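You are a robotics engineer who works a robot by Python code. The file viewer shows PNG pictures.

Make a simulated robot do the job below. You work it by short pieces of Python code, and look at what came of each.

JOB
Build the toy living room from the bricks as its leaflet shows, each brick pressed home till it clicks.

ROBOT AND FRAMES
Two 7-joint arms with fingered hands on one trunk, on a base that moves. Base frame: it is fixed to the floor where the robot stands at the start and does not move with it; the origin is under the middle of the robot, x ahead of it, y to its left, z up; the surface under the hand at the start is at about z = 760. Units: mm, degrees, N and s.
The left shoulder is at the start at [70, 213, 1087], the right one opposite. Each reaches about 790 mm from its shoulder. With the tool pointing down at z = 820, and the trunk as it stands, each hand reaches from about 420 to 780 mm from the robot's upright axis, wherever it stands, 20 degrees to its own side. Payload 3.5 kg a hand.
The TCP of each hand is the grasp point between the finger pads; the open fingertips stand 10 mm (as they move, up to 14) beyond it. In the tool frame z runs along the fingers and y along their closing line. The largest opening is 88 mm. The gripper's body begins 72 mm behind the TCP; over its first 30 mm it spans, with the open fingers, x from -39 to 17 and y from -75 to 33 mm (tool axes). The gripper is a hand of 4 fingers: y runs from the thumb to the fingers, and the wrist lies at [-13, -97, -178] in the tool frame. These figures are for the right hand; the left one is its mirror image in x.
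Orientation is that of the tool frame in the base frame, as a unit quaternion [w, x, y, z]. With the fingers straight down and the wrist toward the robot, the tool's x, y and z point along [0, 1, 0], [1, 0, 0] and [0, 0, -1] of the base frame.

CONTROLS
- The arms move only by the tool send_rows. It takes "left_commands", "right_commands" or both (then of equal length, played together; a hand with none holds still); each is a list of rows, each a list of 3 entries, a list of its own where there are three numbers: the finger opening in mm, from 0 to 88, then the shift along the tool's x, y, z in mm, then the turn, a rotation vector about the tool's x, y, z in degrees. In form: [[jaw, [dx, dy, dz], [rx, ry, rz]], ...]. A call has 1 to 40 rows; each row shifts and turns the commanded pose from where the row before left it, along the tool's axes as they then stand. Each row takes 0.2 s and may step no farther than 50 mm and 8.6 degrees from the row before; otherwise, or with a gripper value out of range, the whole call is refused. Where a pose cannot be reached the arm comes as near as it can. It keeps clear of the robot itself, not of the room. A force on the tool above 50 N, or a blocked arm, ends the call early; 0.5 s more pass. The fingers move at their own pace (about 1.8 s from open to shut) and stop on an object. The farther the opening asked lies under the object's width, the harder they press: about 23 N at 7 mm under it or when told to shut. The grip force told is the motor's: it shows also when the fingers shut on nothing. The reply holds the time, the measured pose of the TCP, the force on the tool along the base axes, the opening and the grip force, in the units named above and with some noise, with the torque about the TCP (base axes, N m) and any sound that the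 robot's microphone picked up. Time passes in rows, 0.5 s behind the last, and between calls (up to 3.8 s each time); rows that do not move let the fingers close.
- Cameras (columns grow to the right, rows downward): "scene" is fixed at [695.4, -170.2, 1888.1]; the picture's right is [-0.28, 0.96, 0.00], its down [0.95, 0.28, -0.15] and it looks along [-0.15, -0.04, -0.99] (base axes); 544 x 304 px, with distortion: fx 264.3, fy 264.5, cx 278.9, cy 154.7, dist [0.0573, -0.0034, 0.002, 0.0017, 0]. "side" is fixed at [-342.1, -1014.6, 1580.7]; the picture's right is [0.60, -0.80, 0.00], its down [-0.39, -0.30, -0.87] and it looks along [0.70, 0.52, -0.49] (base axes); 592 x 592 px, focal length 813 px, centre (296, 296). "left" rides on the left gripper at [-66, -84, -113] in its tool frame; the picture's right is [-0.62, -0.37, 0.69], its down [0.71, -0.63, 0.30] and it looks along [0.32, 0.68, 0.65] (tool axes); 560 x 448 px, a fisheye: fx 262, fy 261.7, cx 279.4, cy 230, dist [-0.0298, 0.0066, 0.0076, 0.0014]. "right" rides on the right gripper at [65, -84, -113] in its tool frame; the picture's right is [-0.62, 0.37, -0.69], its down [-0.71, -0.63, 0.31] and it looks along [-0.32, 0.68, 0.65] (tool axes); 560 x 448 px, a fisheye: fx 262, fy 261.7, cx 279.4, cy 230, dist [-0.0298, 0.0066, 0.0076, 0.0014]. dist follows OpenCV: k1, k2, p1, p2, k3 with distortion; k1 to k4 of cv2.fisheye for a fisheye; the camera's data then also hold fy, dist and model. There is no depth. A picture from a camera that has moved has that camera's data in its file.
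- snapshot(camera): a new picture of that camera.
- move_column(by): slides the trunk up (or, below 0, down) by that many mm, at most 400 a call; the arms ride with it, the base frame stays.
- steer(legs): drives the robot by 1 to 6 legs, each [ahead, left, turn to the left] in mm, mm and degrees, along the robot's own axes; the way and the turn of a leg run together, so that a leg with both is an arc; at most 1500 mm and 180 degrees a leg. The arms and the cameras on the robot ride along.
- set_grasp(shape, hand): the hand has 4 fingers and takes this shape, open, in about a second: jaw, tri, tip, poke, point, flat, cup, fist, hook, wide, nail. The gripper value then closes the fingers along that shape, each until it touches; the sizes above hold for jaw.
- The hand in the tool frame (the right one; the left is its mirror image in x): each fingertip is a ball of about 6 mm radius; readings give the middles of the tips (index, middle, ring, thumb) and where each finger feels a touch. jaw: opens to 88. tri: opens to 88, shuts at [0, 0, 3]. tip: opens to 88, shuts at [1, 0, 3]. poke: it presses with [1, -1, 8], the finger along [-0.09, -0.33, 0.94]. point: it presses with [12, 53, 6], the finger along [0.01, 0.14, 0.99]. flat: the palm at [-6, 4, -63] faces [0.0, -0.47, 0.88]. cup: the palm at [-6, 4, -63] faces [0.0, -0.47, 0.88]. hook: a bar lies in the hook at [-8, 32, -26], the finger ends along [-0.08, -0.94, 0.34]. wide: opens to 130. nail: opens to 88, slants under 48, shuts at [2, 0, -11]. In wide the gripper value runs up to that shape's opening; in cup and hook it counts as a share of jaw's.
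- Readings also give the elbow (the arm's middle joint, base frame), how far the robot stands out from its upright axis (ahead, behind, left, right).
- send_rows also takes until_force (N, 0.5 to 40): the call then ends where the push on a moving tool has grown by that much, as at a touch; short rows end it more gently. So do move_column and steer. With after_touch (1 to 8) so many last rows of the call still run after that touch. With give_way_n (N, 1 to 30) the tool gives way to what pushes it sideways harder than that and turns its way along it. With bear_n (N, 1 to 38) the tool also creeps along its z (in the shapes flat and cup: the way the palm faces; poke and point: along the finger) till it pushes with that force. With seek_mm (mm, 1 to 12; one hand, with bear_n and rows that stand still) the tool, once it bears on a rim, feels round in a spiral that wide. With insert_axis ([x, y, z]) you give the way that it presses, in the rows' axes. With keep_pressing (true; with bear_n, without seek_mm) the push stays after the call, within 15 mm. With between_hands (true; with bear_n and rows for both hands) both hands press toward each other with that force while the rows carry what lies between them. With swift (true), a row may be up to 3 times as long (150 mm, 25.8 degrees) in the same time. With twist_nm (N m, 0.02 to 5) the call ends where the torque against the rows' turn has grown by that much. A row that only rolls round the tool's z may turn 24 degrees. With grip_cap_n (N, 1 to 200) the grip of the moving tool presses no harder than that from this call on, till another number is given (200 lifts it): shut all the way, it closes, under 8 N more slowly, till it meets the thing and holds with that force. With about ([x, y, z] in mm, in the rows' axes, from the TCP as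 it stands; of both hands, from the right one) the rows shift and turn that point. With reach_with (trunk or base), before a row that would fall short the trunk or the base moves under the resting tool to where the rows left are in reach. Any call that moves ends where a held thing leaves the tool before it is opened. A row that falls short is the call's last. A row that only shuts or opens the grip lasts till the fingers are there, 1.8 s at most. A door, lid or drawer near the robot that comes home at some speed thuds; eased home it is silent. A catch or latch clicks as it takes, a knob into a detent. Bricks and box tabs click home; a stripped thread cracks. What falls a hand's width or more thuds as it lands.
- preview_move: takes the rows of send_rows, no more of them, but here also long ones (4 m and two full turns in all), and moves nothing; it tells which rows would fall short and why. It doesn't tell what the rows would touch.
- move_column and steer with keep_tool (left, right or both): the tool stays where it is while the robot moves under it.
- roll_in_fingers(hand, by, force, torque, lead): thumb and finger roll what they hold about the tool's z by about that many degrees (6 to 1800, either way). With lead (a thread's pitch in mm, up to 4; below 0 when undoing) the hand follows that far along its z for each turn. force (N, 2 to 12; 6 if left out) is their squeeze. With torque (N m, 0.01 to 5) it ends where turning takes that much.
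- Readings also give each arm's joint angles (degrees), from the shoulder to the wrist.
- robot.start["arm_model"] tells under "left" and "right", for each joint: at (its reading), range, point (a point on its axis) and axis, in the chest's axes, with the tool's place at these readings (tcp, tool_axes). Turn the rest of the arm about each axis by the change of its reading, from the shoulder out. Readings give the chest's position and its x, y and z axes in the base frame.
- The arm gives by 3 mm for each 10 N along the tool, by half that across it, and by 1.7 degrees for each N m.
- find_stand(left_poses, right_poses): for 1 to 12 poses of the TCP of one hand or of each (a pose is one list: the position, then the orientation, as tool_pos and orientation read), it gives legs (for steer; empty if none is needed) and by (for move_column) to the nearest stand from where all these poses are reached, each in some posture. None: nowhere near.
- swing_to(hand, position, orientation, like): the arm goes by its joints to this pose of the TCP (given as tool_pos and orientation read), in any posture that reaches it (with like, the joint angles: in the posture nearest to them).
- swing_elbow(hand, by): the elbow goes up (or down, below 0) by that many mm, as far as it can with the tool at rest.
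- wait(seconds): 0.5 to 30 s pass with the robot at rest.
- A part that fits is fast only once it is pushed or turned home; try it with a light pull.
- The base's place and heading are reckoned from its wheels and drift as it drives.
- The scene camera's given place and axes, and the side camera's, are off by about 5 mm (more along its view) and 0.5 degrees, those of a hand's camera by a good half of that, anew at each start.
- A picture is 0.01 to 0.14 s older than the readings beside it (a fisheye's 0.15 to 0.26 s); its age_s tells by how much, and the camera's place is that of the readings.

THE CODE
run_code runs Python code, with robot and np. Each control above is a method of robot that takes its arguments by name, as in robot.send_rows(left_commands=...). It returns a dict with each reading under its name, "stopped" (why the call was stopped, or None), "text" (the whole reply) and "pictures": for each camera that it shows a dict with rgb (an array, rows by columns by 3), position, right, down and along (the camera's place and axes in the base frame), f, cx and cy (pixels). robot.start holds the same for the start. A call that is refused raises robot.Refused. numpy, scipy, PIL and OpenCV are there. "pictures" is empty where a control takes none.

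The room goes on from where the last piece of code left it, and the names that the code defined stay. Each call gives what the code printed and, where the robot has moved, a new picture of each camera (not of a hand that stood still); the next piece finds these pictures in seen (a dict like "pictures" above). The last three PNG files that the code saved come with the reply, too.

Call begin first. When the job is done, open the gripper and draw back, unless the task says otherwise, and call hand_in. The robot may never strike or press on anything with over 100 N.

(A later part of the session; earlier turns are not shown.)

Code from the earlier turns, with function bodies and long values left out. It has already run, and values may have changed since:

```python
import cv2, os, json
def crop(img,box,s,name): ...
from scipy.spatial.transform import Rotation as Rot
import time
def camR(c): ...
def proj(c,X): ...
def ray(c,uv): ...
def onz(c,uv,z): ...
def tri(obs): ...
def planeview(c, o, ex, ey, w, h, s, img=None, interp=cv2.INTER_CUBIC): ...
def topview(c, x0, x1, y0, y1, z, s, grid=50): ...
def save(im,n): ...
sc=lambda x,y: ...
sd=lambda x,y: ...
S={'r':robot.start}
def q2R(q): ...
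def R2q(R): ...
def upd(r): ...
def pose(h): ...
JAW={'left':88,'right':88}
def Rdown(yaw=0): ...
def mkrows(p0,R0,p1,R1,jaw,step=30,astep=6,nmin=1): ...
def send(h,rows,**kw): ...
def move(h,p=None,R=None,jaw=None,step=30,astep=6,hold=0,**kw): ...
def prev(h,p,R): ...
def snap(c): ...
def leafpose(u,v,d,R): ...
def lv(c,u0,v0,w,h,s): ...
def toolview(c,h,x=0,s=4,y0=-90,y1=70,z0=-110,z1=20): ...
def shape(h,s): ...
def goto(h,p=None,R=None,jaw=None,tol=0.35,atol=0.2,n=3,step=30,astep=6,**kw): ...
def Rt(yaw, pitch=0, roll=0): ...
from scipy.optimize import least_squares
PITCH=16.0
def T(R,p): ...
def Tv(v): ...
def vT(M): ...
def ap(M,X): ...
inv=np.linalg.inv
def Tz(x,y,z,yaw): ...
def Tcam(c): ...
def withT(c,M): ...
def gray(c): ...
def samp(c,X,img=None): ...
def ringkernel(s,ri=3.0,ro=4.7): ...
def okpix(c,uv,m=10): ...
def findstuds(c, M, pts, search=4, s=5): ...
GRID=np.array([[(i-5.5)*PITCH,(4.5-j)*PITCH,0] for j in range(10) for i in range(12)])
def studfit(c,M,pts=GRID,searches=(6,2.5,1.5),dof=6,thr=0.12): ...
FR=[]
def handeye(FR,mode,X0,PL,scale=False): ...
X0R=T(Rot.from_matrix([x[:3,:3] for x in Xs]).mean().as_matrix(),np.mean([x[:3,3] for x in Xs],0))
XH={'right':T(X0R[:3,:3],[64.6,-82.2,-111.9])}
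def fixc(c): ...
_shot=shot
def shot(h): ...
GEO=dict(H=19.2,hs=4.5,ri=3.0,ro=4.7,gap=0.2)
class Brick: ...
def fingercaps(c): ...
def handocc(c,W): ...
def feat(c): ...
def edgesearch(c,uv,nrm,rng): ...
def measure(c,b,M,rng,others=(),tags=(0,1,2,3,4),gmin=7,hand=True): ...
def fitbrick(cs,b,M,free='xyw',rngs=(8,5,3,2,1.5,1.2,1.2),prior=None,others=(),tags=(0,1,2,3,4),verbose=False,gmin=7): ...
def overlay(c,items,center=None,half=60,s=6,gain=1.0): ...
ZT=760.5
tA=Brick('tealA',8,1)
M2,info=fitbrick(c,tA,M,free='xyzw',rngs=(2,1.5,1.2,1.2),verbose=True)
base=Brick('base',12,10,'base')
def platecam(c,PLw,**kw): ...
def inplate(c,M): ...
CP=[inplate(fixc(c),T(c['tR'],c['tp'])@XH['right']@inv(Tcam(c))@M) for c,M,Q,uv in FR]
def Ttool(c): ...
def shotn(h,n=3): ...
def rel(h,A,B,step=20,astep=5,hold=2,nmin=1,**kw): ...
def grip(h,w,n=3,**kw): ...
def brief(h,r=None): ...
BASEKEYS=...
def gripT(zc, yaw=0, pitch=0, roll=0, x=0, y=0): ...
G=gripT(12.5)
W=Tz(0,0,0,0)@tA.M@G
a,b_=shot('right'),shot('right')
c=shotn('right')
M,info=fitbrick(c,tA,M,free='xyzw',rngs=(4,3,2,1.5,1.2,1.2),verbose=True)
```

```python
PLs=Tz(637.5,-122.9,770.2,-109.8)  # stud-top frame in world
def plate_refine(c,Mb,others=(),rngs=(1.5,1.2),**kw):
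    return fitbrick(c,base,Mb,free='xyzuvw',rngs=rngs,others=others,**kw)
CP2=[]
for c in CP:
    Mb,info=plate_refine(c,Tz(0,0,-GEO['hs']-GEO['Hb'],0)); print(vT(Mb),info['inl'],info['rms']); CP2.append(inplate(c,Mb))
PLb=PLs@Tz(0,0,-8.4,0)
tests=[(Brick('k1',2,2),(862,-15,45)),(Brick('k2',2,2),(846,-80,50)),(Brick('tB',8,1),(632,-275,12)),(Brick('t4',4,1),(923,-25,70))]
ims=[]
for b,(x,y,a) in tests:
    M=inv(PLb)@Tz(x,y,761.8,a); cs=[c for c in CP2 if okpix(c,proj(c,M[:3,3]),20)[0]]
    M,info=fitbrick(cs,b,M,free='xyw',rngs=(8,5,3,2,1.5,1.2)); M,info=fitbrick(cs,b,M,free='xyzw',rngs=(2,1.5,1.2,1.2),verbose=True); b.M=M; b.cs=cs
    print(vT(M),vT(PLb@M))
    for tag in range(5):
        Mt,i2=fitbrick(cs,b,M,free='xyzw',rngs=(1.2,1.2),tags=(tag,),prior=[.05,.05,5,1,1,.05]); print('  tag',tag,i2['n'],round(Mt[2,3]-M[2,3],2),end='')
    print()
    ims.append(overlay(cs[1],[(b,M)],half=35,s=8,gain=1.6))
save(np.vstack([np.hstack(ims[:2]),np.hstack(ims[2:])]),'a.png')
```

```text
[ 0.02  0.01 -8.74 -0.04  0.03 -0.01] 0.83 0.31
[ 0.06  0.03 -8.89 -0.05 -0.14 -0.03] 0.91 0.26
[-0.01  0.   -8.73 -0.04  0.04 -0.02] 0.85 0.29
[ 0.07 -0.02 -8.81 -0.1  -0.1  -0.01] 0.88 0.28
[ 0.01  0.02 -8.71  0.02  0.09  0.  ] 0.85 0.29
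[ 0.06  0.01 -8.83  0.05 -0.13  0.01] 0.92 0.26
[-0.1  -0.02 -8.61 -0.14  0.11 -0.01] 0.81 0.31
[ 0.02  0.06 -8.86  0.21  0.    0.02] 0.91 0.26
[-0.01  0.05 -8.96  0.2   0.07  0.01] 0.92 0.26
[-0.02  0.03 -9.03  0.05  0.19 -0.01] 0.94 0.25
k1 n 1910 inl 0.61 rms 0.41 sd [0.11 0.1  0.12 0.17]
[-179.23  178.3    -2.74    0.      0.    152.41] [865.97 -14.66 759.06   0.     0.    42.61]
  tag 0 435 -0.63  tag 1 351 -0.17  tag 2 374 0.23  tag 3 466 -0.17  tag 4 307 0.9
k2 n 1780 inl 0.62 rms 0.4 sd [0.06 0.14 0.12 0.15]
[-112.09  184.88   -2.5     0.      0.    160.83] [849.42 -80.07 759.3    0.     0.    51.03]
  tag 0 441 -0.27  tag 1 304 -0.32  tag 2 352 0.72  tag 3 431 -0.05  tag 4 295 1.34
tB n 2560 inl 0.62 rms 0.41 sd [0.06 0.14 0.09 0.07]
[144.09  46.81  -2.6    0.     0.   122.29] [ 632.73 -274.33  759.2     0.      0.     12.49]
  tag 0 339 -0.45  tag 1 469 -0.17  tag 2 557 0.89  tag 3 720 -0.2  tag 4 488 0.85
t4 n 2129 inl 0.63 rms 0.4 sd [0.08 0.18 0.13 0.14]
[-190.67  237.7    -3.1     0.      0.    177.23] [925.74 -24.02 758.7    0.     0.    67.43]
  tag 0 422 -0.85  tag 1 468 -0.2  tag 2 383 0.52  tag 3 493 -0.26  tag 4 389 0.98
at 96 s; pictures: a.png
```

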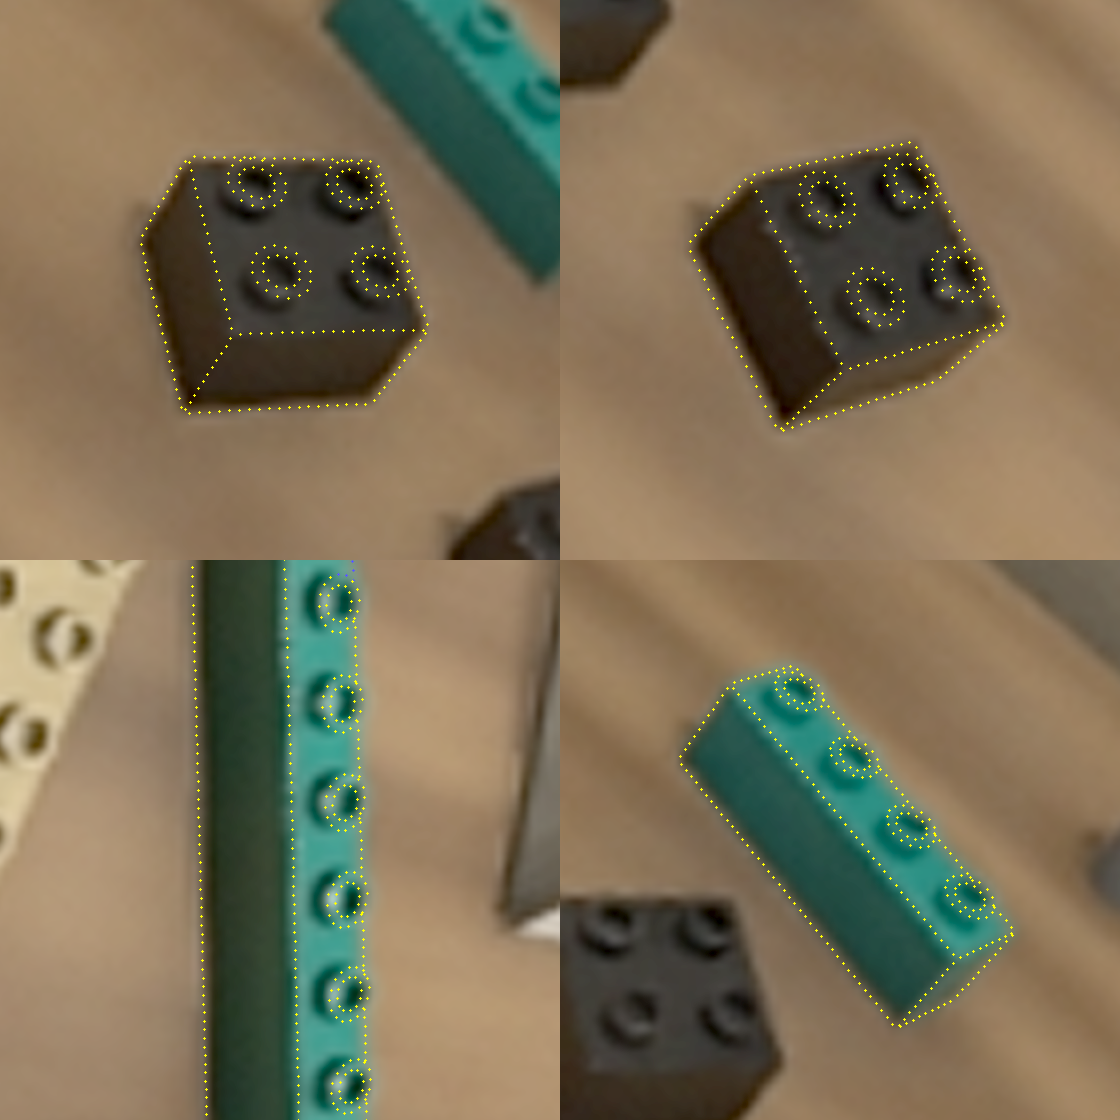

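```python
EG=dict(gam=1.0)
def edgesearch(c,uv,nrm,rng):
    st=0.25; o=np.arange(-rng-.75,rng+.76,st); tg=np.stack([-nrm[:,1],nrm[:,0]],1); I=0; key='ft%g'%EG['gam']
    if key not in c: c[key]=((c.get('rgbf',c['rgb']).astype(np.float32)+2)/255)**EG['gam']
    for w in(-.7,0,.7):
        Pp=(uv[:,None]+o[None,:,None]*nrm[:,None]+w*tg[:,None]).astype(np.float32)
        I=I+cv2.remap(c[key],Pp[...,0],Pp[...,1],cv2.INTER_CUBIC)/3
    g=np.linalg.norm(I[:,4:]-I[:,:-4],axis=2); o=o[2:-2]
    J=np.sqrt(np.maximum(I,1e-6)**(1/EG['gam'])*255+2)*16; gs=np.linalg.norm(J[:,4:]-J[:,:-4],axis=2)
    pk=np.zeros_like(g); m=(g[:,1:-1]>=g[:,:-2])&(g[:,1:-1]>g[:,2:]); pk[:,1:-1]=gs[:,1:-1]*m
    k=np.clip((pk*np.exp(-.5*(o/(rng*.8))**2)).argmax(1),1,len(o)-2); r=np.arange(len(k))
    a,b,d=g[r,k-1],g[r,k],g[r,k+1]; off=o[k]+st*np.clip(.5*(a-d)/np.minimum(a-2*b+d,-1e-9),-1,1)
    return off,pk[r,k]
GEO['Hb']=6.4
def geofit(b,cs,M):
    for it in range(2):
        ms=[measure(c,b,M,1.5) for c in cs]
        def res(x):
            Mx=M@Tv(np.r_[x[:3],0,0,x[3]]); gap,zb,hs,ri,ro=x[4:]; out=[]
            for c,m in zip(cs,ms):
                X=m[0].copy();G=m[4]; ring=(G==2)|(G==3); st=b.studs()
                if not len(X): continue
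                ctr=st[np.linalg.norm(X[:,None,:2]-st[None,:,:2],axis=2).argmin(1),:2]; u=X[:,:2]-ctr; u/=np.linalg.norm(u,axis=1)[:,None]
                X[G==2,:2]=(ctr+u*ri)[G==2]; X[G==3,:2]=(ctr+u*ro)[G==3]; X[ring,2]=b.H+hs; X[X[:,2]==0,2]=zb
                for a,hf in enumerate(b.half): k=(~ring)&(abs(abs(X[:,a])-hf)<1e-6); X[k,a]=np.sign(X[k,a])*(hf+(GEO['gap']-gap)/2)
                out.append(((proj(c,ap(Mx,X))-m[1])*m[2]).sum(1)*m[3])
            return np.concatenate(out)
        s=least_squares(res,[0,0,0,0,.4,0,3.7,2.85,4.55],loss='cauchy',f_scale=.3); M=M@Tv(np.r_[s.x[:3],0,0,s.x[3]])
    print(b.name,'z',round(M[2,3],2),'gap,zb,hs,ri,ro',s.x[4:],round(np.median(abs(s.fun)),3))
for gam in(.5,1,2.2):
    EG['gam']=gam; print('gam',gam)
    CP3=[]
    for c in CP2:
        Mb,info=plate_refine(c,Tz(0,0,-1.7,0)); CP3.append(inplate(c,Mb))
    geofit(base,CP3,np.eye(4))
    for b,_ in tests:
        M=Tz(0,0,1.7,0)@b.M; geofit(b,[c for c in CP3 if okpix(c,proj(c,M[:3,3]),20)[0]],M)
```

```text
gam 0.5
base z -0.01 gap,zb,hs,ri,ro [0.44 1.25 3.68 2.84 4.51] 0.168
k1 z -0.02 gap,zb,hs,ri,ro [1.09 1.05 3.89 2.7  4.39] 0.205
k2 z -0.25 gap,zb,hs,ri,ro [0.93 1.4  3.68 3.08 4.21] 0.241
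tB z -0.15 gap,zb,hs,ri,ro [0.94 1.12 3.62 3.78 3.94] 0.143
t4 z 0.06 gap,zb,hs,ri,ro [1.47 1.27 3.7  3.61 3.85] 0.167
gam 1
base z -0.12 gap,zb,hs,ri,ro [0.5  2.57 3.78 2.89 4.48] 0.155
k1 z 0.22 gap,zb,hs,ri,ro [0.92 0.72 4.06 2.61 4.52] 0.187
k2 z -0.1 gap,zb,hs,ri,ro [0.71 0.94 4.06 2.68 4.54] 0.218
tB z -0.32 gap,zb,hs,ri,ro [0.52 0.71 3.62 3.62 3.99] 0.159
t4 z 0.27 gap,zb,hs,ri,ro [1.12 0.89 3.66 3.46 3.96] 0.197
gam 2.2
base z -0.28 gap,zb,hs,ri,ro [0.65 2.74 3.91 2.98 4.42] 0.157
k1 z 0.4 gap,zb,hs,ri,ro [0.62 0.21 3.99 2.8  4.54] 0.206
k2 z 0.16 gap,zb,hs,ri,ro [0.32 0.31 4.11 2.82 4.67] 0.2
tB z -0.28 gap,zb,hs,ri,ro [-0.08 -0.06  3.7   2.84  4.13] 0.219
t4 z 0.61 gap,zb,hs,ri,ro [0.57 0.19 3.71 2.72 4.01] 0.28
at 96 s; pictures: none, as the robot has not moved
```

```python
EG['gam']=2.2; GEO.update(hs=3.85)
def shotn(h,n=5):
    cs=[shot(h) for _ in range(n)]; c=cs[-1]; c['rgbf']=np.mean([k['rgb'] for k in cs],0).astype(np.float32); c['rgb']=np.round(c['rgbf']).astype(np.uint8); return c
def plate_refine(c,Mb,others=(),rngs=(1.5,1.2),**kw):
    return fitbrick(c,base,Mb,free='xyzuvw',rngs=rngs,others=others,tags=(0,1,2,3),**kw)
t0=time.time(); c=shotn('right'); print(time.time()-t0)
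for z in (0,3):
    M,info=fitbrick(c,tA,M@Tv(np.r_[(inv(M)@np.r_[c['position'],1])[:3]*z/120,0,0,0]),free='xyzw',rngs=(3,2,1.5,1.2,1.2,1.2),verbose=True); print(vT(M),vT(inv(M@G)@Ttool(c)))
rel('right',Ttool(c),M@G,step=8)
c=shotn('right'); M,info=fitbrick(c,tA,M,free='xyzw',rngs=(3,2,1.5,1.2,1.2,1.2),verbose=True); print(vT(M),vT(inv(M@G)@Ttool(c)))
grip('right',20,3); grip('right',6,5); brief('right')
c=shotn('right'); M,info=fitbrick(c,tA,M,free='xyzw',rngs=(3,2,1.5,1.2,1.2,1.2),verbose=True); print(vT(M),vT(inv(M@G)@Ttool(c)))
B=inv(Ttool(c))@M
rel('right',Ttool(c),Tz(0,0,40,0)@Ttool(c),step=8); brief('right')
c=shotn('right'); M,info=fitbrick(c,tA,Ttool(c)@B,free='xyzuvw',rngs=(3,2,1.5,1.2,1.2,1.2),verbose=True); print(vT(M),vT(inv(Ttool(c)@B)@M))
save(overlay(c,[(tA,M)],half=110,s=4,gain=1.5),'a.png')
```

```text
2.9270830154418945
Traceback (most recent call last):
  File "code19", line 9, in <module>
    M,info=fitbrick(c,tA,M@Tv(np.r_[(inv(M)@np.r_[c['position'],1])[:3]*z/120,0,0,0]),free='xyzw',rngs=(3,2,1.5,1.2,1.2,1.2),verbose=True); print(vT(M),vT(inv(M@G)@Ttool(c)))
           ~~~~~~~~^^^^^^^^^^^^^^^^^^^^^^^^^^^^^^^^^^^^^^^^^^^^^^^^^^^^^^^^^^^^^^^^^^^^^^^^^^^^^^^^^^^^^^^^^^^^^^^^^^^^^^^^^^^^^^^^^^^^^^^
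  File "code14", line 116, in fitbrick
    r=raw(x); J=np.stack([(raw(x+d*.01)-r)/.01 for d in np.eye(len(idx))],1); w=w0/(1+(r/fs)**2)/0.6**2
  File "code14", line 113, in raw
    Mx=mk(M,x); return np.concatenate([((proj(c,ap(Mx,m[0]))-m[1])*m[2]).sum(1) for c,m in zip(cs,ms) if len(m[0])])
                       ~~~~~~~~~~~~~~^^^^^^^^^^^^^^^^^^^^^^^^^^^^^^^^^^^^^^^^^^^^^^^^^^^^^^^^^^^^^^^^^^^^^^^^^^^^^^^
ValueError: need at least one array to concatenate
at 96 s; pictures: none, as the robot has not moved
```

```python
G=gripT(12.5)
for z in (0,3):
    M,info=fitbrick(c,tA,Tz(540.9-z*.6,-9.4+z*.4,755.5+z,-95.7),free='xyzw',rngs=(3,2,1.5,1.2,1.2,1.2),verbose=True); print(vT(M),vT(inv(M@G)@Ttool(c)))
assert np.linalg.norm(vT(inv(M@G)@Ttool(c)))<8
rel('right',Ttool(c),M@G,step=8)
c=shotn('right'); M,info=fitbrick(c,tA,M,free='xyzw',rngs=(3,2,1.5,1.2,1.2,1.2),verbose=True); print(vT(M),vT(inv(M@G)@Ttool(c)))
grip('right',20,3); grip('right',6,5); brief('right')
c=shotn('right'); M,info=fitbrick(c,tA,M,free='xyzw',rngs=(3,2,1.5,1.2,1.2,1.2),verbose=True); print(vT(M),vT(inv(M@G)@Ttool(c)))
B=inv(Ttool(c))@M
rel('right',Ttool(c),Tz(0,0,40,0)@Ttool(c),step=8); brief('right')
c=shotn('right'); M,info=fitbrick(c,tA,Ttool(c)@B,free='xyzuvw',rngs=(3,2,1.5,1.2,1.2,1.2),verbose=True); print(vT(M),vT(inv(Ttool(c)@B)@M))
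save(overlay(c,[(tA,M)],half=110,s=4,gain=1.5),'a.png')
```

```text
tealA n 261 inl 0.82 rms 0.31 sd [0.08 0.21 0.25 0.11]
[539.17  -8.78 758.1   -0.    -0.   -95.71] [ 0.99  0.43  2.   -0.24  0.09  0.2 ]
tealA n 261 inl 0.82 rms 0.32 sd [0.08 0.2  0.25 0.11]
[539.22  -8.79 758.06  -0.    -0.   -95.7 ] [ 0.99  0.39  1.96 -0.24  0.09  0.21]
tealA n 215 inl 0.67 rms 0.34 sd [0.15 0.28 0.35 0.11]
[539.37  -9.61 759.15  -0.    -0.   -95.79] [ 2.35 -0.3   0.25 -0.24  0.09 -0.36]
 t 100.1 p [539.9, -7.2, 774.2] F [0.09, 0.11, 0.34] M [0.02, -0.02, 0.0] w 15.0 g 23.3 tips [0.1, 12.1, 2.8] [-0.1, -10.1, 0.8] {'right_touch': [[-0.3, 9.1, 1.7], None, None, [-0.1, -7.4, 1.4]]}
tealA n 174 inl 0.67 rms 0.36 sd [0.14 0.3  0.42 0.09]
[539.73 -10.57 761.11  -0.    -0.   -93.65] [ 3.37 -0.64  2.01 -0.24  0.09  1.78]
 t 101.6 p [540.1, -10.2, 813.0] F [0.14, 0.16, -0.23] M [0.01, 0.01, 0.0] w 15.0 g 22.9 tips [0.1, 12.1, 2.8] [-0.1, -10.1, 0.8] {'right_touch': [[-0.1, 9.0, 2.1], None, None, [0.0, -6.8, 1.0]]}
tealA n 181 inl 0.73 rms 0.35 sd [0.19 0.26 0.35 0.37 0.35 0.24]
[541.2  -13.32 797.43  -1.92   2.04 -93.06] [-0.33  1.26 -2.47 -2.5  -0.01  0.58]
at 102 s; pictures: scene, right, side, a.png
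```

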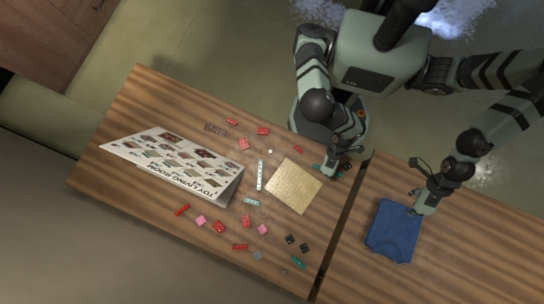

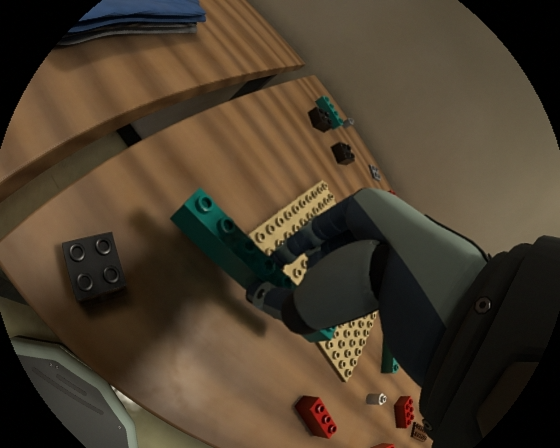

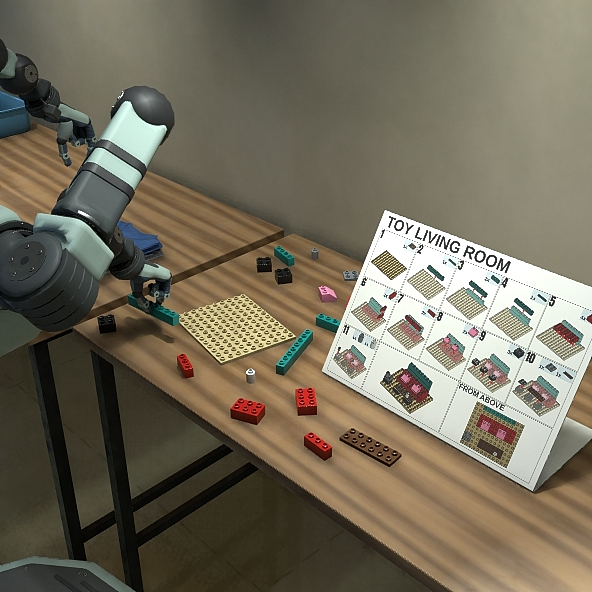

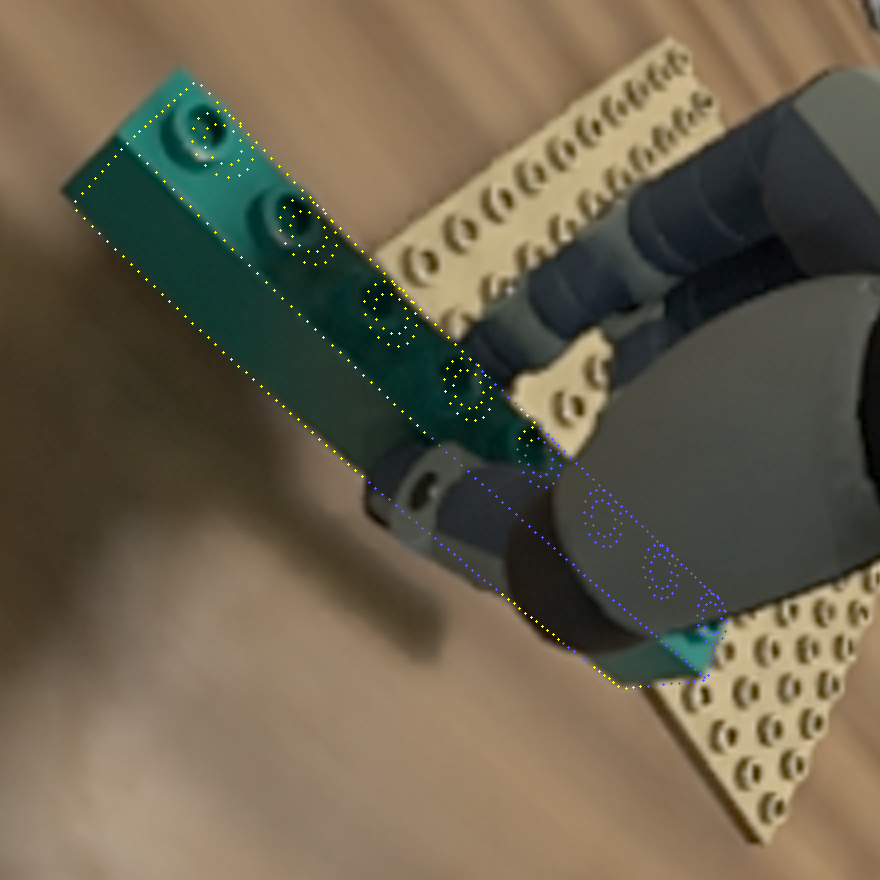

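```python
import itertools
def grads(c):
    if 'gx' not in c:
        J=cv2.GaussianBlur(np.sqrt(c.get('rgbf',c['rgb']).astype(np.float32)+4)*16,(0,0),.6)
        c['gx']=cv2.Sobel(J,cv2.CV_32F,1,0,ksize=1)/2; c['gy']=cv2.Sobel(J,cv2.CV_32F,0,1,ksize=1)/2
    return c['gx'],c['gy']
def scorer(c,b,M,others=()):
    X,Tn,G=b.edges(ap(inv(M),c['position']),ds=2); W=ap(M,X); k=okpix(c,proj(c,W),6)
    if 'tips' in c: k&=~handocc(c,W)
    for o,Mo in others: k&=~o.hits(ap(inv(Mo),W),ap(inv(Mo),c['position']),eps=-0.5)
    X,Tn,G=X[k],Tn[k],G[k]; cls=np.where((G==2)|(G==3),3,abs(Tn).argmax(1)); w=1/np.sqrt(np.bincount(cls)[cls]+5.); w/=w.sum()
    uv=proj(c,ap(M,X)); t=proj(c,ap(M,X+.05*Tn))-uv; t/=np.linalg.norm(t,axis=1)[:,None]; gx,gy=grads(c)
    def sc(Ms):
        U=proj(c,np.concatenate([ap(m,X) for m in Ms])).reshape(len(Ms),-1,2).astype(np.float32)
        a=cv2.remap(gx,U[...,0],U[...,1],cv2.INTER_LINEAR); d=cv2.remap(gy,U[...,0],U[...,1],cv2.INTER_LINEAR)
        gn=np.linalg.norm(-a*t[None,:,1,None]+d*t[None,:,0,None],axis=2); gt=np.linalg.norm(a*t[None,:,0,None]+d*t[None,:,1,None],axis=2)
        g=np.maximum(gn-.7*gt,0); return (g/(g+6))@w
    return sc
def fitbest(c,b,M,free='xyw',span=(5,5,0,0,0,6),prior=None,others=(),top=3,verbose=True,**kw):
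    C=T(np.eye(3),[0,0,b.H*.6]); Ci=inv(C); Lh=max(b.half); da=min(4,np.degrees(1.3/Lh))
    ax=[np.linspace(-s,s,2*int(np.ceil(s/d))+1) if s else [0] for s,d in zip(span,(1,1,1.5,4,da,da))]
    V=np.array(list(itertools.product(*ax))); Rs=Rot.from_rotvec(np.radians(V[:,3:])).as_matrix(); MC=M@C
    Ms=[MC@T(r,v[:3])@Ci for r,v in zip(Rs,V)]; sc=scorer(c,b,M,others); s=np.concatenate([sc(Ms[i:i+2000]) for i in range(0,len(Ms),2000)]); best=None; used=[]
    for i in np.argsort(-s)[:200]:
        if any(np.linalg.norm((V[i]-u)*[1,1,1,.2,.3,.3])<1.8 for u in used): continue
        used.append(V[i]); Mi,info=fitbrick(c,b,Ms[i],free=free,rngs=(2,1.5,1.2,1.2),prior=prior,others=others,**kw); info['score']=float(sc([Mi])[0])
        if best is None or info['score']>best[1]['score']: best=(Mi,info)
        if len(used)>=top: break
    info=best[1]
    if verbose: print(b.name,'n',info['n'],'inl',info['inl'],'rms',info['rms'],'score',round(info['score'],3),'sd',info['sd'])
    return best
t0=time.time(); M,info=fitbest(c,tA,M,free='xyzuvw',span=(5,2,2,0,3,0)); print(time.time()-t0,vT(M),vT(inv(M@G)@Ttool(c)))
B=inv(Ttool(c))@M
PLw=PLs@Tz(0,0,-3.85-6.4-.3,0)   # plate bottom frame in world
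def slot(col,row,nx,ny,z,yaw=0):
    return Tz((col+nx/2-6)*PITCH,(5-row-ny/2)*PITCH,6.4+z,yaw)
tA.goal=slot(2,0,8,1,0)
Wt=PLw@Tz(0,0,22,0)@tA.goal@inv(B); print(vT(Wt))
goto('right',Wt[:3,3]+[0,0,15],Wt[:3,:3],n=1)
PLACED=[]
def seeplate(c,held=None,coarse=True):
    global PLw
    oth=[(b,PLw@b.goal) for b in PLACED]+([held] if held else [])
    Ms=PLw@Tz(0,0,6.4+GEO['hs'],0); W=ap(Ms,GRID); k=~handocc(c,W)
    for o,Mo in oth: k&=~o.hits(ap(inv(Mo),W),ap(inv(Mo),c['position']),eps=-2)
    Ms,Q,uv,rms,n=studfit(c,Ms,GRID[k]); M=Ms@Tz(0,0,-6.4-GEO['hs']-.3,0)
    oth=[(b,M@b.goal) for b in PLACED]+([held] if held else [])
    M,info=plate_refine(c,M,others=oth); m=info['ms'][0]; ol=(m[4]<2); info['outline']=(int(ol.sum()),round(float((abs(info['r'][ol])<.8).mean()),2)); info['studs']=(len(Q),n)
    PLw=M; return M,info
def toolinplate(h='right',n=2):
    c=shotn(h,n); M,info=seeplate(c,(tA,Ttool(c)@B)); return inv(M)@Ttool(c),c,info
A0,c,info=toolinplate(); print(info['studs'],info['outline'],info['inl'],vT(PLw))
for d in ([0,0,0],[0,0,0],[1,0,0],[1,0,0],[-1,0,0],[0,1,0],[0,.3,0],[0,-1.3,0],[0,0,3],[0,0,3],[0,0,-3]):
    p0=c['tp']; send('right',[[JAW['right'],d,[0,0,0]]]+[[JAW['right'],[0,0,0],[0,0,0]]]*2)
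    A1,c,info=toolinplate(); print(d,vT(inv(A0)@A1),'read',c['tR'].T@(c['tp']-p0)); A0=A1
```

```text
tealA n 261 inl 0.82 rms 0.3 score 0.696 sd [0.07 0.16 0.22 0.3  0.21 0.16]
0.7030079364776611 [540.46 -10.33 798.89  -2.72   1.45 -93.6 ] [-0.11 -1.61  1.02 -2.83  1.01  1.81]
[ 704.26 -147.05  802.13  147.42  100.16    3.82]
(90, 90) (249, 0.96) 0.88 [ 637.75 -124.16  759.98   -0.24   -0.14 -109.86]
[0, 0, 0] [ 0.19 -0.03 -0.28 -0.03  0.01 -0.02] read [ 0.19 -0.06 -0.3 ]
[0, 0, 0] [ 0.03  0.01  0.   -0.01 -0.01 -0.01] read [0. 0. 0.]
[1, 0, 0] [ 0.77  0.89  0.66 -0.03  0.01  0.03] read [ 1.59 -0.33  0.52]
[1, 0, 0] [1.18 0.22 0.42 0.03 0.02 0.  ] read [ 0.74 -0.27  1.81]
[-1, 0, 0] [-0.39  0.18  0.03  0.03 -0.04 -0.04] read [ 0.57  0.89 -0.75]
[0, 1, 0] [ 0.07  1.55 -0.54 -0.07  0.02  0.02] read [ 0.36  2.25 -0.4 ]
[0, 0.3, 0] [-0.09 -0.08  0.15  0.    0.01 -0.01] read [ 0.05 -0.13  0.1 ]
[0, -1.3, 0] [-0.54 -1.24  0.35  0.02 -0.04 -0.02] read [-0.7  -2.84 -0.03]
[0, 0, 3] [0.73 0.82 2.49 0.   0.03 0.05] read [0.02 2.3  3.4 ]
[0, 0, 3] [ 0.06 -0.31  3.05  0.06 -0.02 -0.02] read [ 0.53 -1.06  1.97]
[0, 0, -3] [-0.28 -0.84 -2.82 -0.11  0.04 -0.01] read [-0.51  0.05 -1.21]
at 112 s; pictures: scene, right, side
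```

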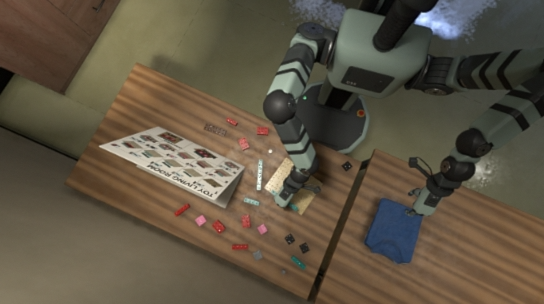

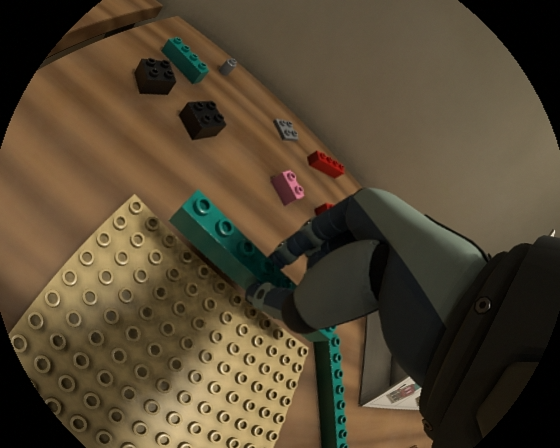

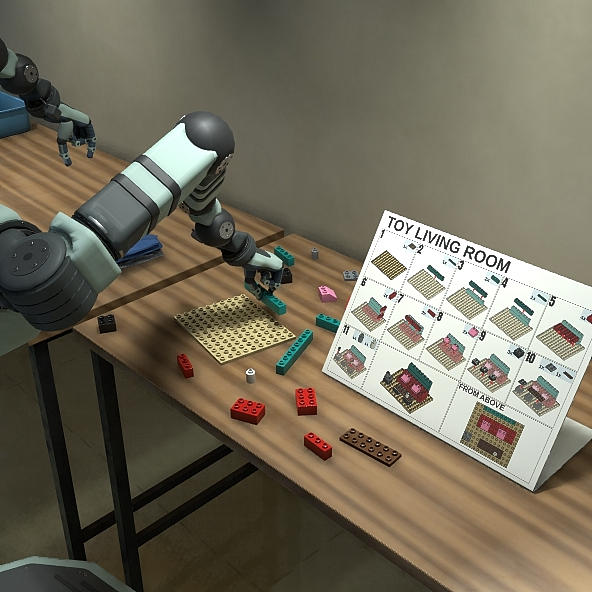

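```python
HELD={}
def look(h,b,n=4,free='xyzuvw',span=(2,2,1.5,0,2,2),prior=(3,3,3,3,3,3),verbose=False):
    c=shotn(h,n); Bg=HELD[h]
    Mp,ip=seeplate(c,(b,Ttool(c)@Bg))
    M,info=fitbest(c,b,Ttool(c)@Bg,free=free,span=span,prior=prior,others=[(o,Mp@o.goal) for o in PLACED],verbose=verbose,top=2)
    Bn=inv(Ttool(c))@M; err=vT(inv(Mp@b.goal)@M); sl=vT(inv(Bg)@Bn)
    print(' err',err,'slip',sl,'| n',info['n'],info['inl'],round(info['score'],2),'| pl',ip['studs'],ip['outline'])
    HELD[h]=Bn; return c,M,Mp,err
HELD['right']=B
def align(h,b,hgt,gain=1.0,**kw):
    c,M,Mp,err=look(h,b,**kw); Wt=Mp@Tz(0,0,hgt,0)@b.goal@inv(HELD[h]); A=Ttool(c)
    if gain!=1: Wt=A@Tv(vT(inv(A)@Wt)*gain)
    rel(h,A,Wt,step=8,astep=3); return err
align('right',tA,12); align('right',tA,7); align('right',tA,6.5,.7)
c,M,Mp,err=look('right',tA)
save(overlay(c,[(tA,M),(tA,Mp@tA.goal,(255,0,255))],half=110,s=4,gain=1.5),'a.png')
```

```text
err [-2.11  0.4  32.84  1.63  0.47  0.89] slip [ 0.17  0.2  -0.61  2.   -0.1   0.8 ] | n 254 0.84 0.69 | pl (88, 88) (242, 0.96)
 err [-0.21  0.3  12.99 -0.42 -0.8  -0.77] slip [ 0.13 -0.64  0.88 -0.35 -0.85 -0.73] | n 267 0.71 0.64 | pl (74, 74) (134, 0.99)
 err [0.71 0.   5.8  0.23 0.89 0.7 ] slip [-0.35  0.65 -0.78  0.24  1.06  0.76] | n 255 0.82 0.64 | pl (74, 74) (131, 0.99)
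 err [-1.48 -0.51  5.96  0.18  0.48 -2.25] slip [-0.66 -0.12  0.15  0.11  0.37 -2.52] | n 276 0.8 0.64 | pl (73, 73) (130, 1.0)
at 115 s; pictures: scene, right, side, a.png
```

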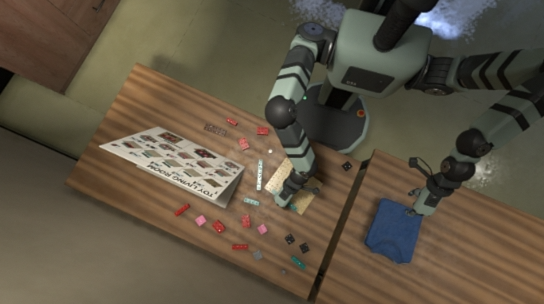

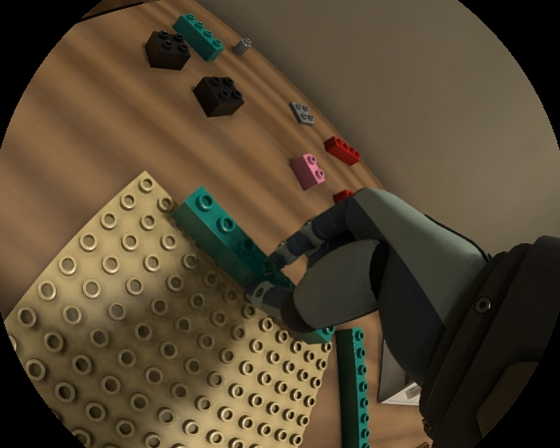

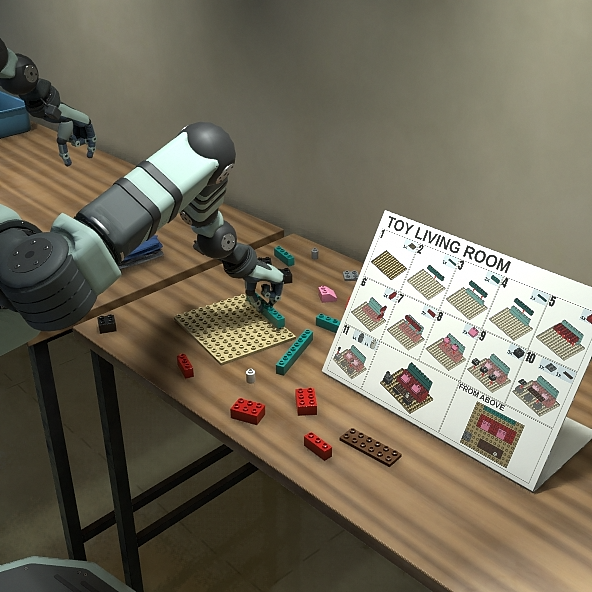

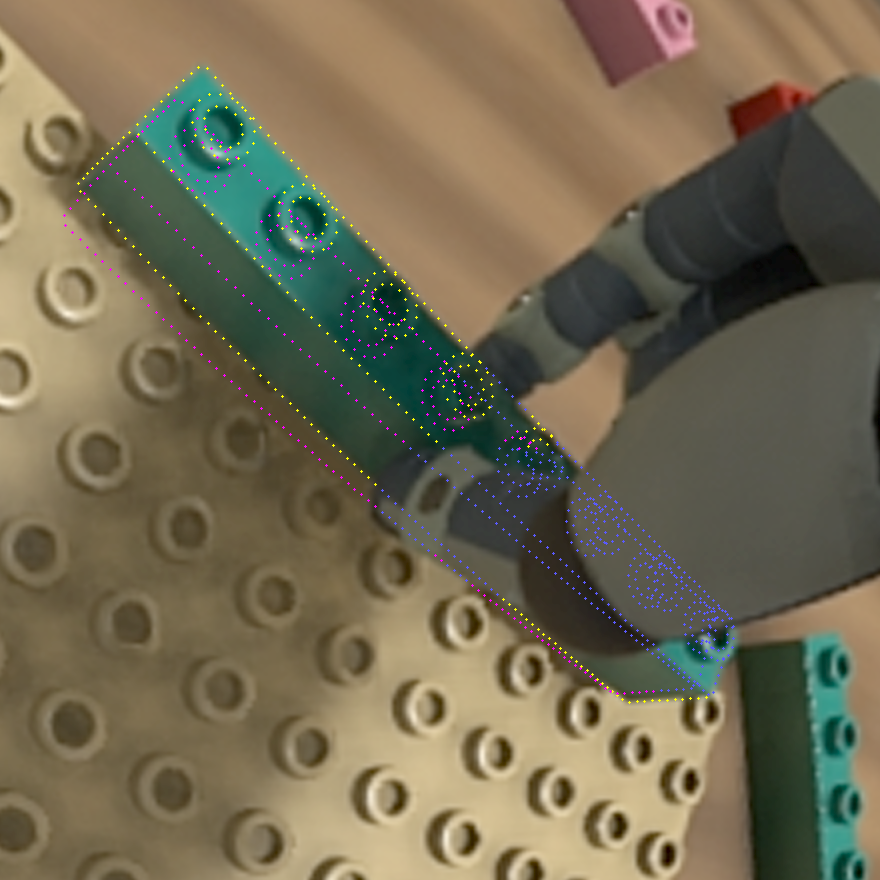

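```python
brief('right')
for i in range(2):
    grip('right',6,3); brief('right'); c,M,Mp,err=look('right',tA)
rel('right',Ttool(c),Tz(0,0,5,0)@Ttool(c)); brief('right'); c,M,Mp,err=look('right',tA)
grip('right',6,3); brief('right'); c,M,Mp,err=look('right',tA)
```

```text
t 114.5 p [704.4, -145.8, 786.4] F [0.03, -0.05, -0.28] M [0.0, 0.01, 0.0] w 14.1 g 23.3 tips [0.9, 10.6, 2.6] [0.7, -10.6, 0.8] {'right_touch': [[0.8, 8.4, 1.9], None, None, [0.8, -6.8, 1.6]]}
 t 115.2 p [704.4, -146.2, 786.5] F [-0.02, 0.43, -0.55] M [0.04, 0.02, 0.0] w 14.1 g 22.6 tips [0.9, 10.6, 2.6] [0.7, -10.6, 0.8] {'right_touch': [[1.3, 8.5, 2.1], None, None, [1.1, -6.9, 1.9]]}
 err [-1.15 -0.25  5.9   0.34  0.46 -2.35] slip [ 0.01  0.07 -0.03  0.2  -0.01 -0.03] | n 274 0.81 0.63 | pl (72, 72) (130, 0.98)
 t 115.9 p [704.4, -146.2, 786.5] F [0.04, 0.05, 0.11] M [0.0, -0.03, -0.02] w 14.1 g 22.5 tips [0.9, 10.6, 2.6] [0.7, -10.6, 0.8] {'right_touch': [[1.1, 7.6, 1.3], None, None, [0.6, -6.6, 2.4]]}
 err [-1.08 -0.22  5.96  0.31  0.51 -2.33] slip [-0.02 -0.04  0.   -0.06  0.05  0.02] | n 273 0.81 0.63 | pl (72, 72) (129, 0.98)
 t 116.9 p [704.1, -147.1, 791.6] F [0.08, -0.41, 0.11] M [0.0, 0.0, 0.02] w 14.1 g 23.0 tips [0.9, 10.6, 2.6] [0.7, -10.6, 0.8] {'right_touch': [[1.0, 8.8, 1.7], None, None, [0.6, -6.9, 1.7]]}
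 err [-0.61  0.21 11.83  0.27  0.24 -2.6 ] slip [ 0.11  0.03 -0.   -0.03 -0.31 -0.26] | n 268 0.81 0.64 | pl (73, 73) (131, 0.98)
 t 117.6 p [704.1, -146.8, 791.6] F [-0.01, 0.22, 0.0] M [0.01, 0.03, 0.02] w 14.1 g 22.8 tips [0.9, 10.6, 2.6] [0.7, -10.6, 0.8] {'right_touch': [[0.7, 7.6, 1.8], None, None, [1.1, -7.3, 2.3]]}
 err [-0.51  0.08 11.9   0.24  0.4  -2.45] slip [-0.08 -0.13  0.15 -0.02  0.17  0.11] | n 269 0.8 0.64 | pl (73, 73) (130, 0.99)
at 118 s; pictures: scene, right, side
```

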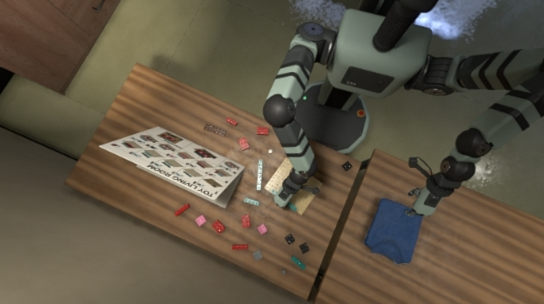

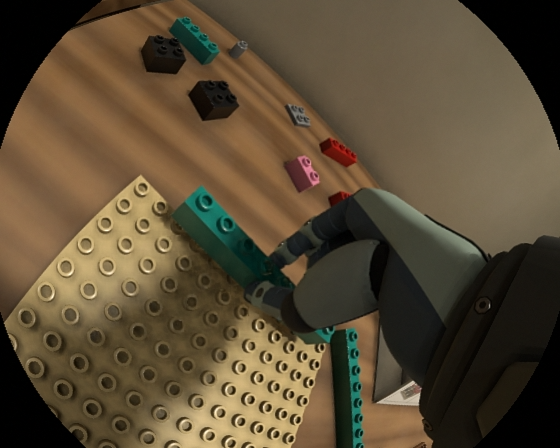

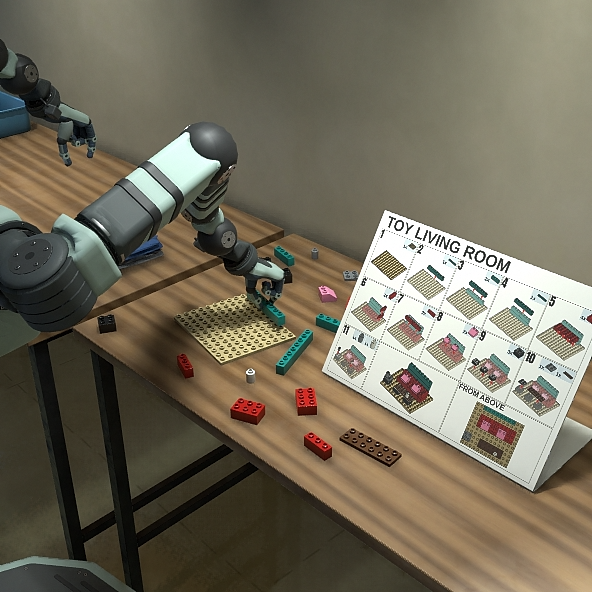

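```python
align('right',tA,8); e=align('right',tA,7,.7); c,M,Mp,err=look('right',tA)
def down(h,d,dirw=(0,0,-1),stp=1.0,**kw):
    p,R=pose(h); n=int(np.ceil(abs(d)/stp)); v=(R.T@np.array(dirw,float)*d/n).tolist()
    return send(h,[[JAW[h],v,[0,0,0]]]*n,**kw)
if abs(err[:2]).max()<.8 and abs(err[5])<.6:
    r=down('right',8,until_force=3); brief('right'); c,M,Mp,err=look('right',tA)
save(overlay(c,[(tA,M)],half=110,s=4,gain=1.5),'a.png')
```

```text
err [-0.48  0.14 11.82  0.24  0.37 -2.47] slip [ 0.03  0.06 -0.08  0.   -0.03 -0.02] | n 272 0.78 0.64 | pl (73, 73) (130, 0.99)
 err [ 0.01 -0.59  7.7   0.13  0.3   0.04] slip [ 0.03  0.2  -0.3  -0.06  0.04 -0.04] | n 274 0.78 0.64 | pl (75, 75) (131, 0.98)
 err [ 0.58  0.43  7.13 -0.54 -0.2   2.41] slip [ 0.48 -0.06  0.17 -0.25 -0.22  2.4 ] | n 265 0.78 0.64 | pl (75, 75) (132, 0.98)
at 119 s; pictures: scene, right, side, a.png
```

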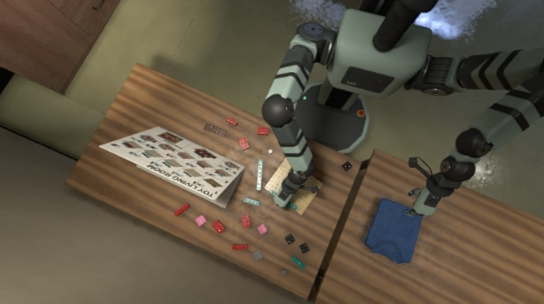

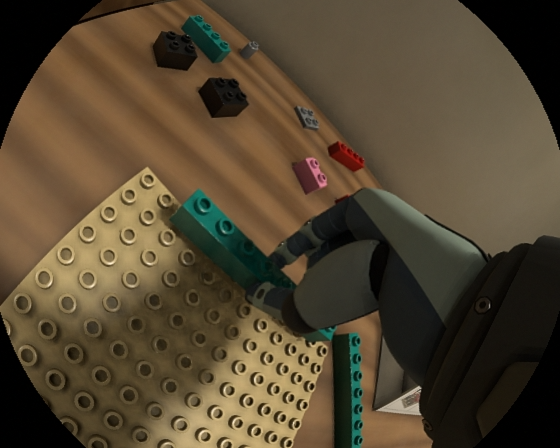

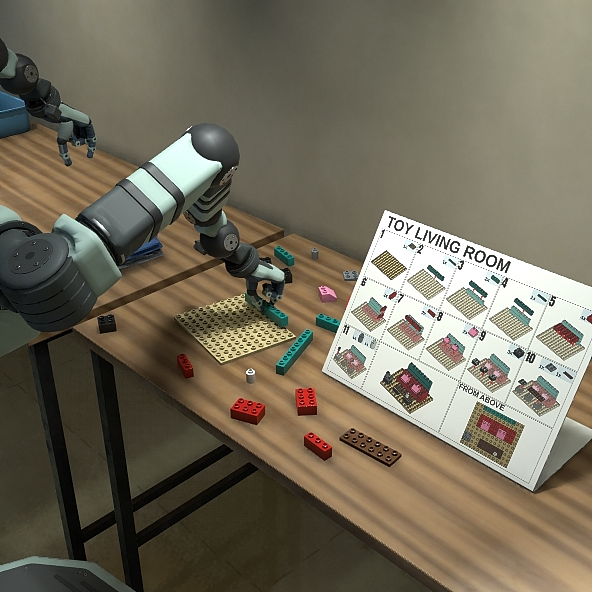

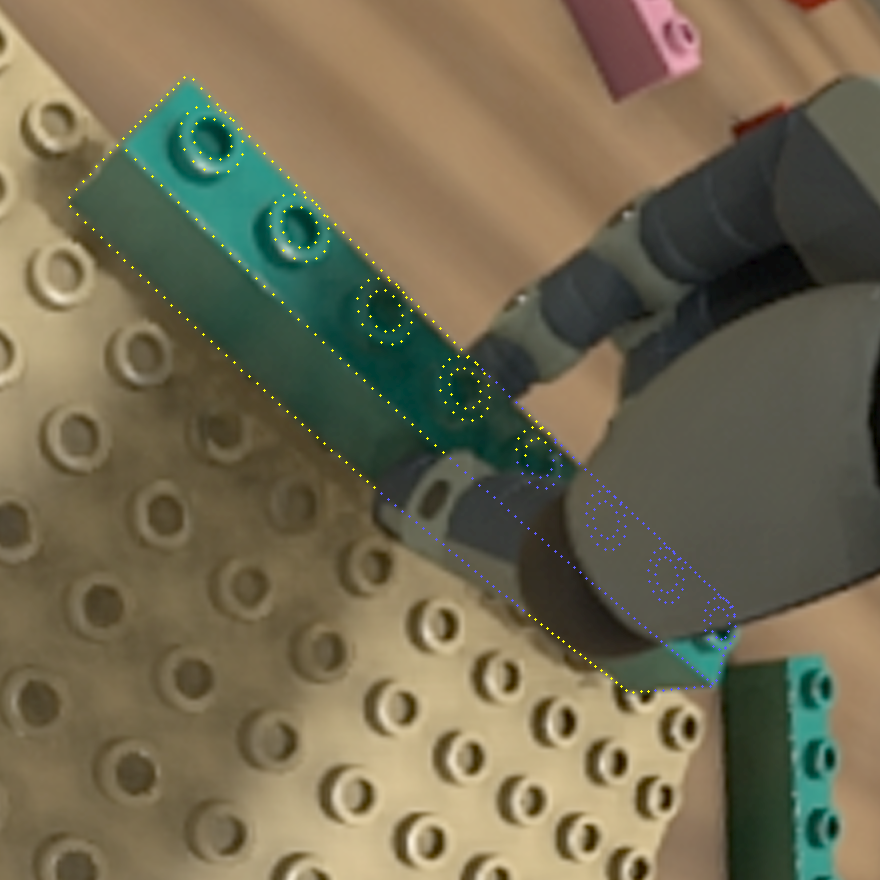

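```python
for i in range(5):
    brief('right')
    Wt=Mp@Tz(0,0,6.5,0)@tA.goal@inv(HELD['right']); A=Ttool(c); rel('right',A,A@Tv(vT(inv(A)@Wt)*.8),nmin=3)
    c,M,Mp,err=look('right',tA,span=(2,2,1.5,0,0,3))
    if abs(err[:2]).max()<.6 and abs(err[5])<.6:
        r=down('right',8,until_force=3); brief('right'); c,M,Mp,err=look('right',tA,span=(2,2,1.5,0,2,3)); break
save(overlay(c,[(tA,M)],half=110,s=4,gain=1.5),'a.png')
```

```text
t 119.0 p [705.3, -148.2, 788.3] F [-0.01, 0.05, 0.2] M [0.01, -0.01, 0.02] w 14.0 g 23.2 tips [0.9, 10.6, 2.6] [-0.6, -10.8, 1.4] {'right_touch': [[-0.5, 9.3, 1.6], None, None, [0.3, -7.3, 0.9]]}
 err [ 0.27 -0.93  6.71 -0.14 -0.7   0.69] slip [ 0.26 -0.06  0.05 -0.18 -0.32  0.31] | n 250 0.8 0.65 | pl (74, 74) (131, 1.0)
 t 120.2 p [704.1, -146.6, 787.5] F [-0.28, -0.06, -0.08] M [0.05, 0.02, 0.0] w 14.0 g 23.1 tips [0.9, 10.6, 2.6] [-0.6, -10.8, 1.4] {'right_touch': [[-0.1, 8.8, 2.0], None, None, [0.1, -7.3, 0.5]]}
 err [-0.43 -0.41  6.2   0.15  0.5  -2.23] slip [-0.73  0.01 -0.08  0.26  0.6  -2.42] | n 272 0.79 0.63 | pl (74, 74) (130, 0.99)
 t 121.3 p [704.5, -147.0, 787.0] F [0.06, 0.11, -0.25] M [0.02, 0.01, 0.0] w 14.1 g 22.9 tips [0.9, 10.6, 2.6] [1.3, -11.4, 0.0] {'right_touch': [[0.9, 7.7, 2.3], None, None, [0.9, -7.2, 1.8]]}
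 err [-0.4   0.29  6.92 -0.12  0.41 -0.34] slip [ 0.01  0.1  -0.14 -0.16  0.02  0.07] | n 264 0.82 0.63 | pl (74, 74) (132, 0.98)
STOPPED: stopped in row 6 (right hand): the force on the tool changed by as much as was asked; the commanded pose now lies on the row's line, as far along as the tool got
 t 124.1 p [704.7, -146.3, 783.9] F [0.5, 0.3, 0.1] M [-0.01, 0.03, 0.03] w 13.4 g 23.2 tips [0.9, 10.6, 2.6] [0.1, -11.6, 2.3] {'right_touch': [[1.4, 8.4, 2.0], None, None, [0.2, -7.3, 2.5]], 'stopped in row 6 (right hand)': "the force on the tool changed by as much as was asked; the commanded pose now lies on the row's line, as far along as the tool got"}
 err [-0.14 -0.01  3.75  0.17  0.03 -0.07] slip [ 0.2  -0.28  0.42  0.32 -0.36  0.21] | n 273 0.84 0.65 | pl (72, 72) (131, 0.99)
at 124 s; pictures: scene, right, side, a.png
```

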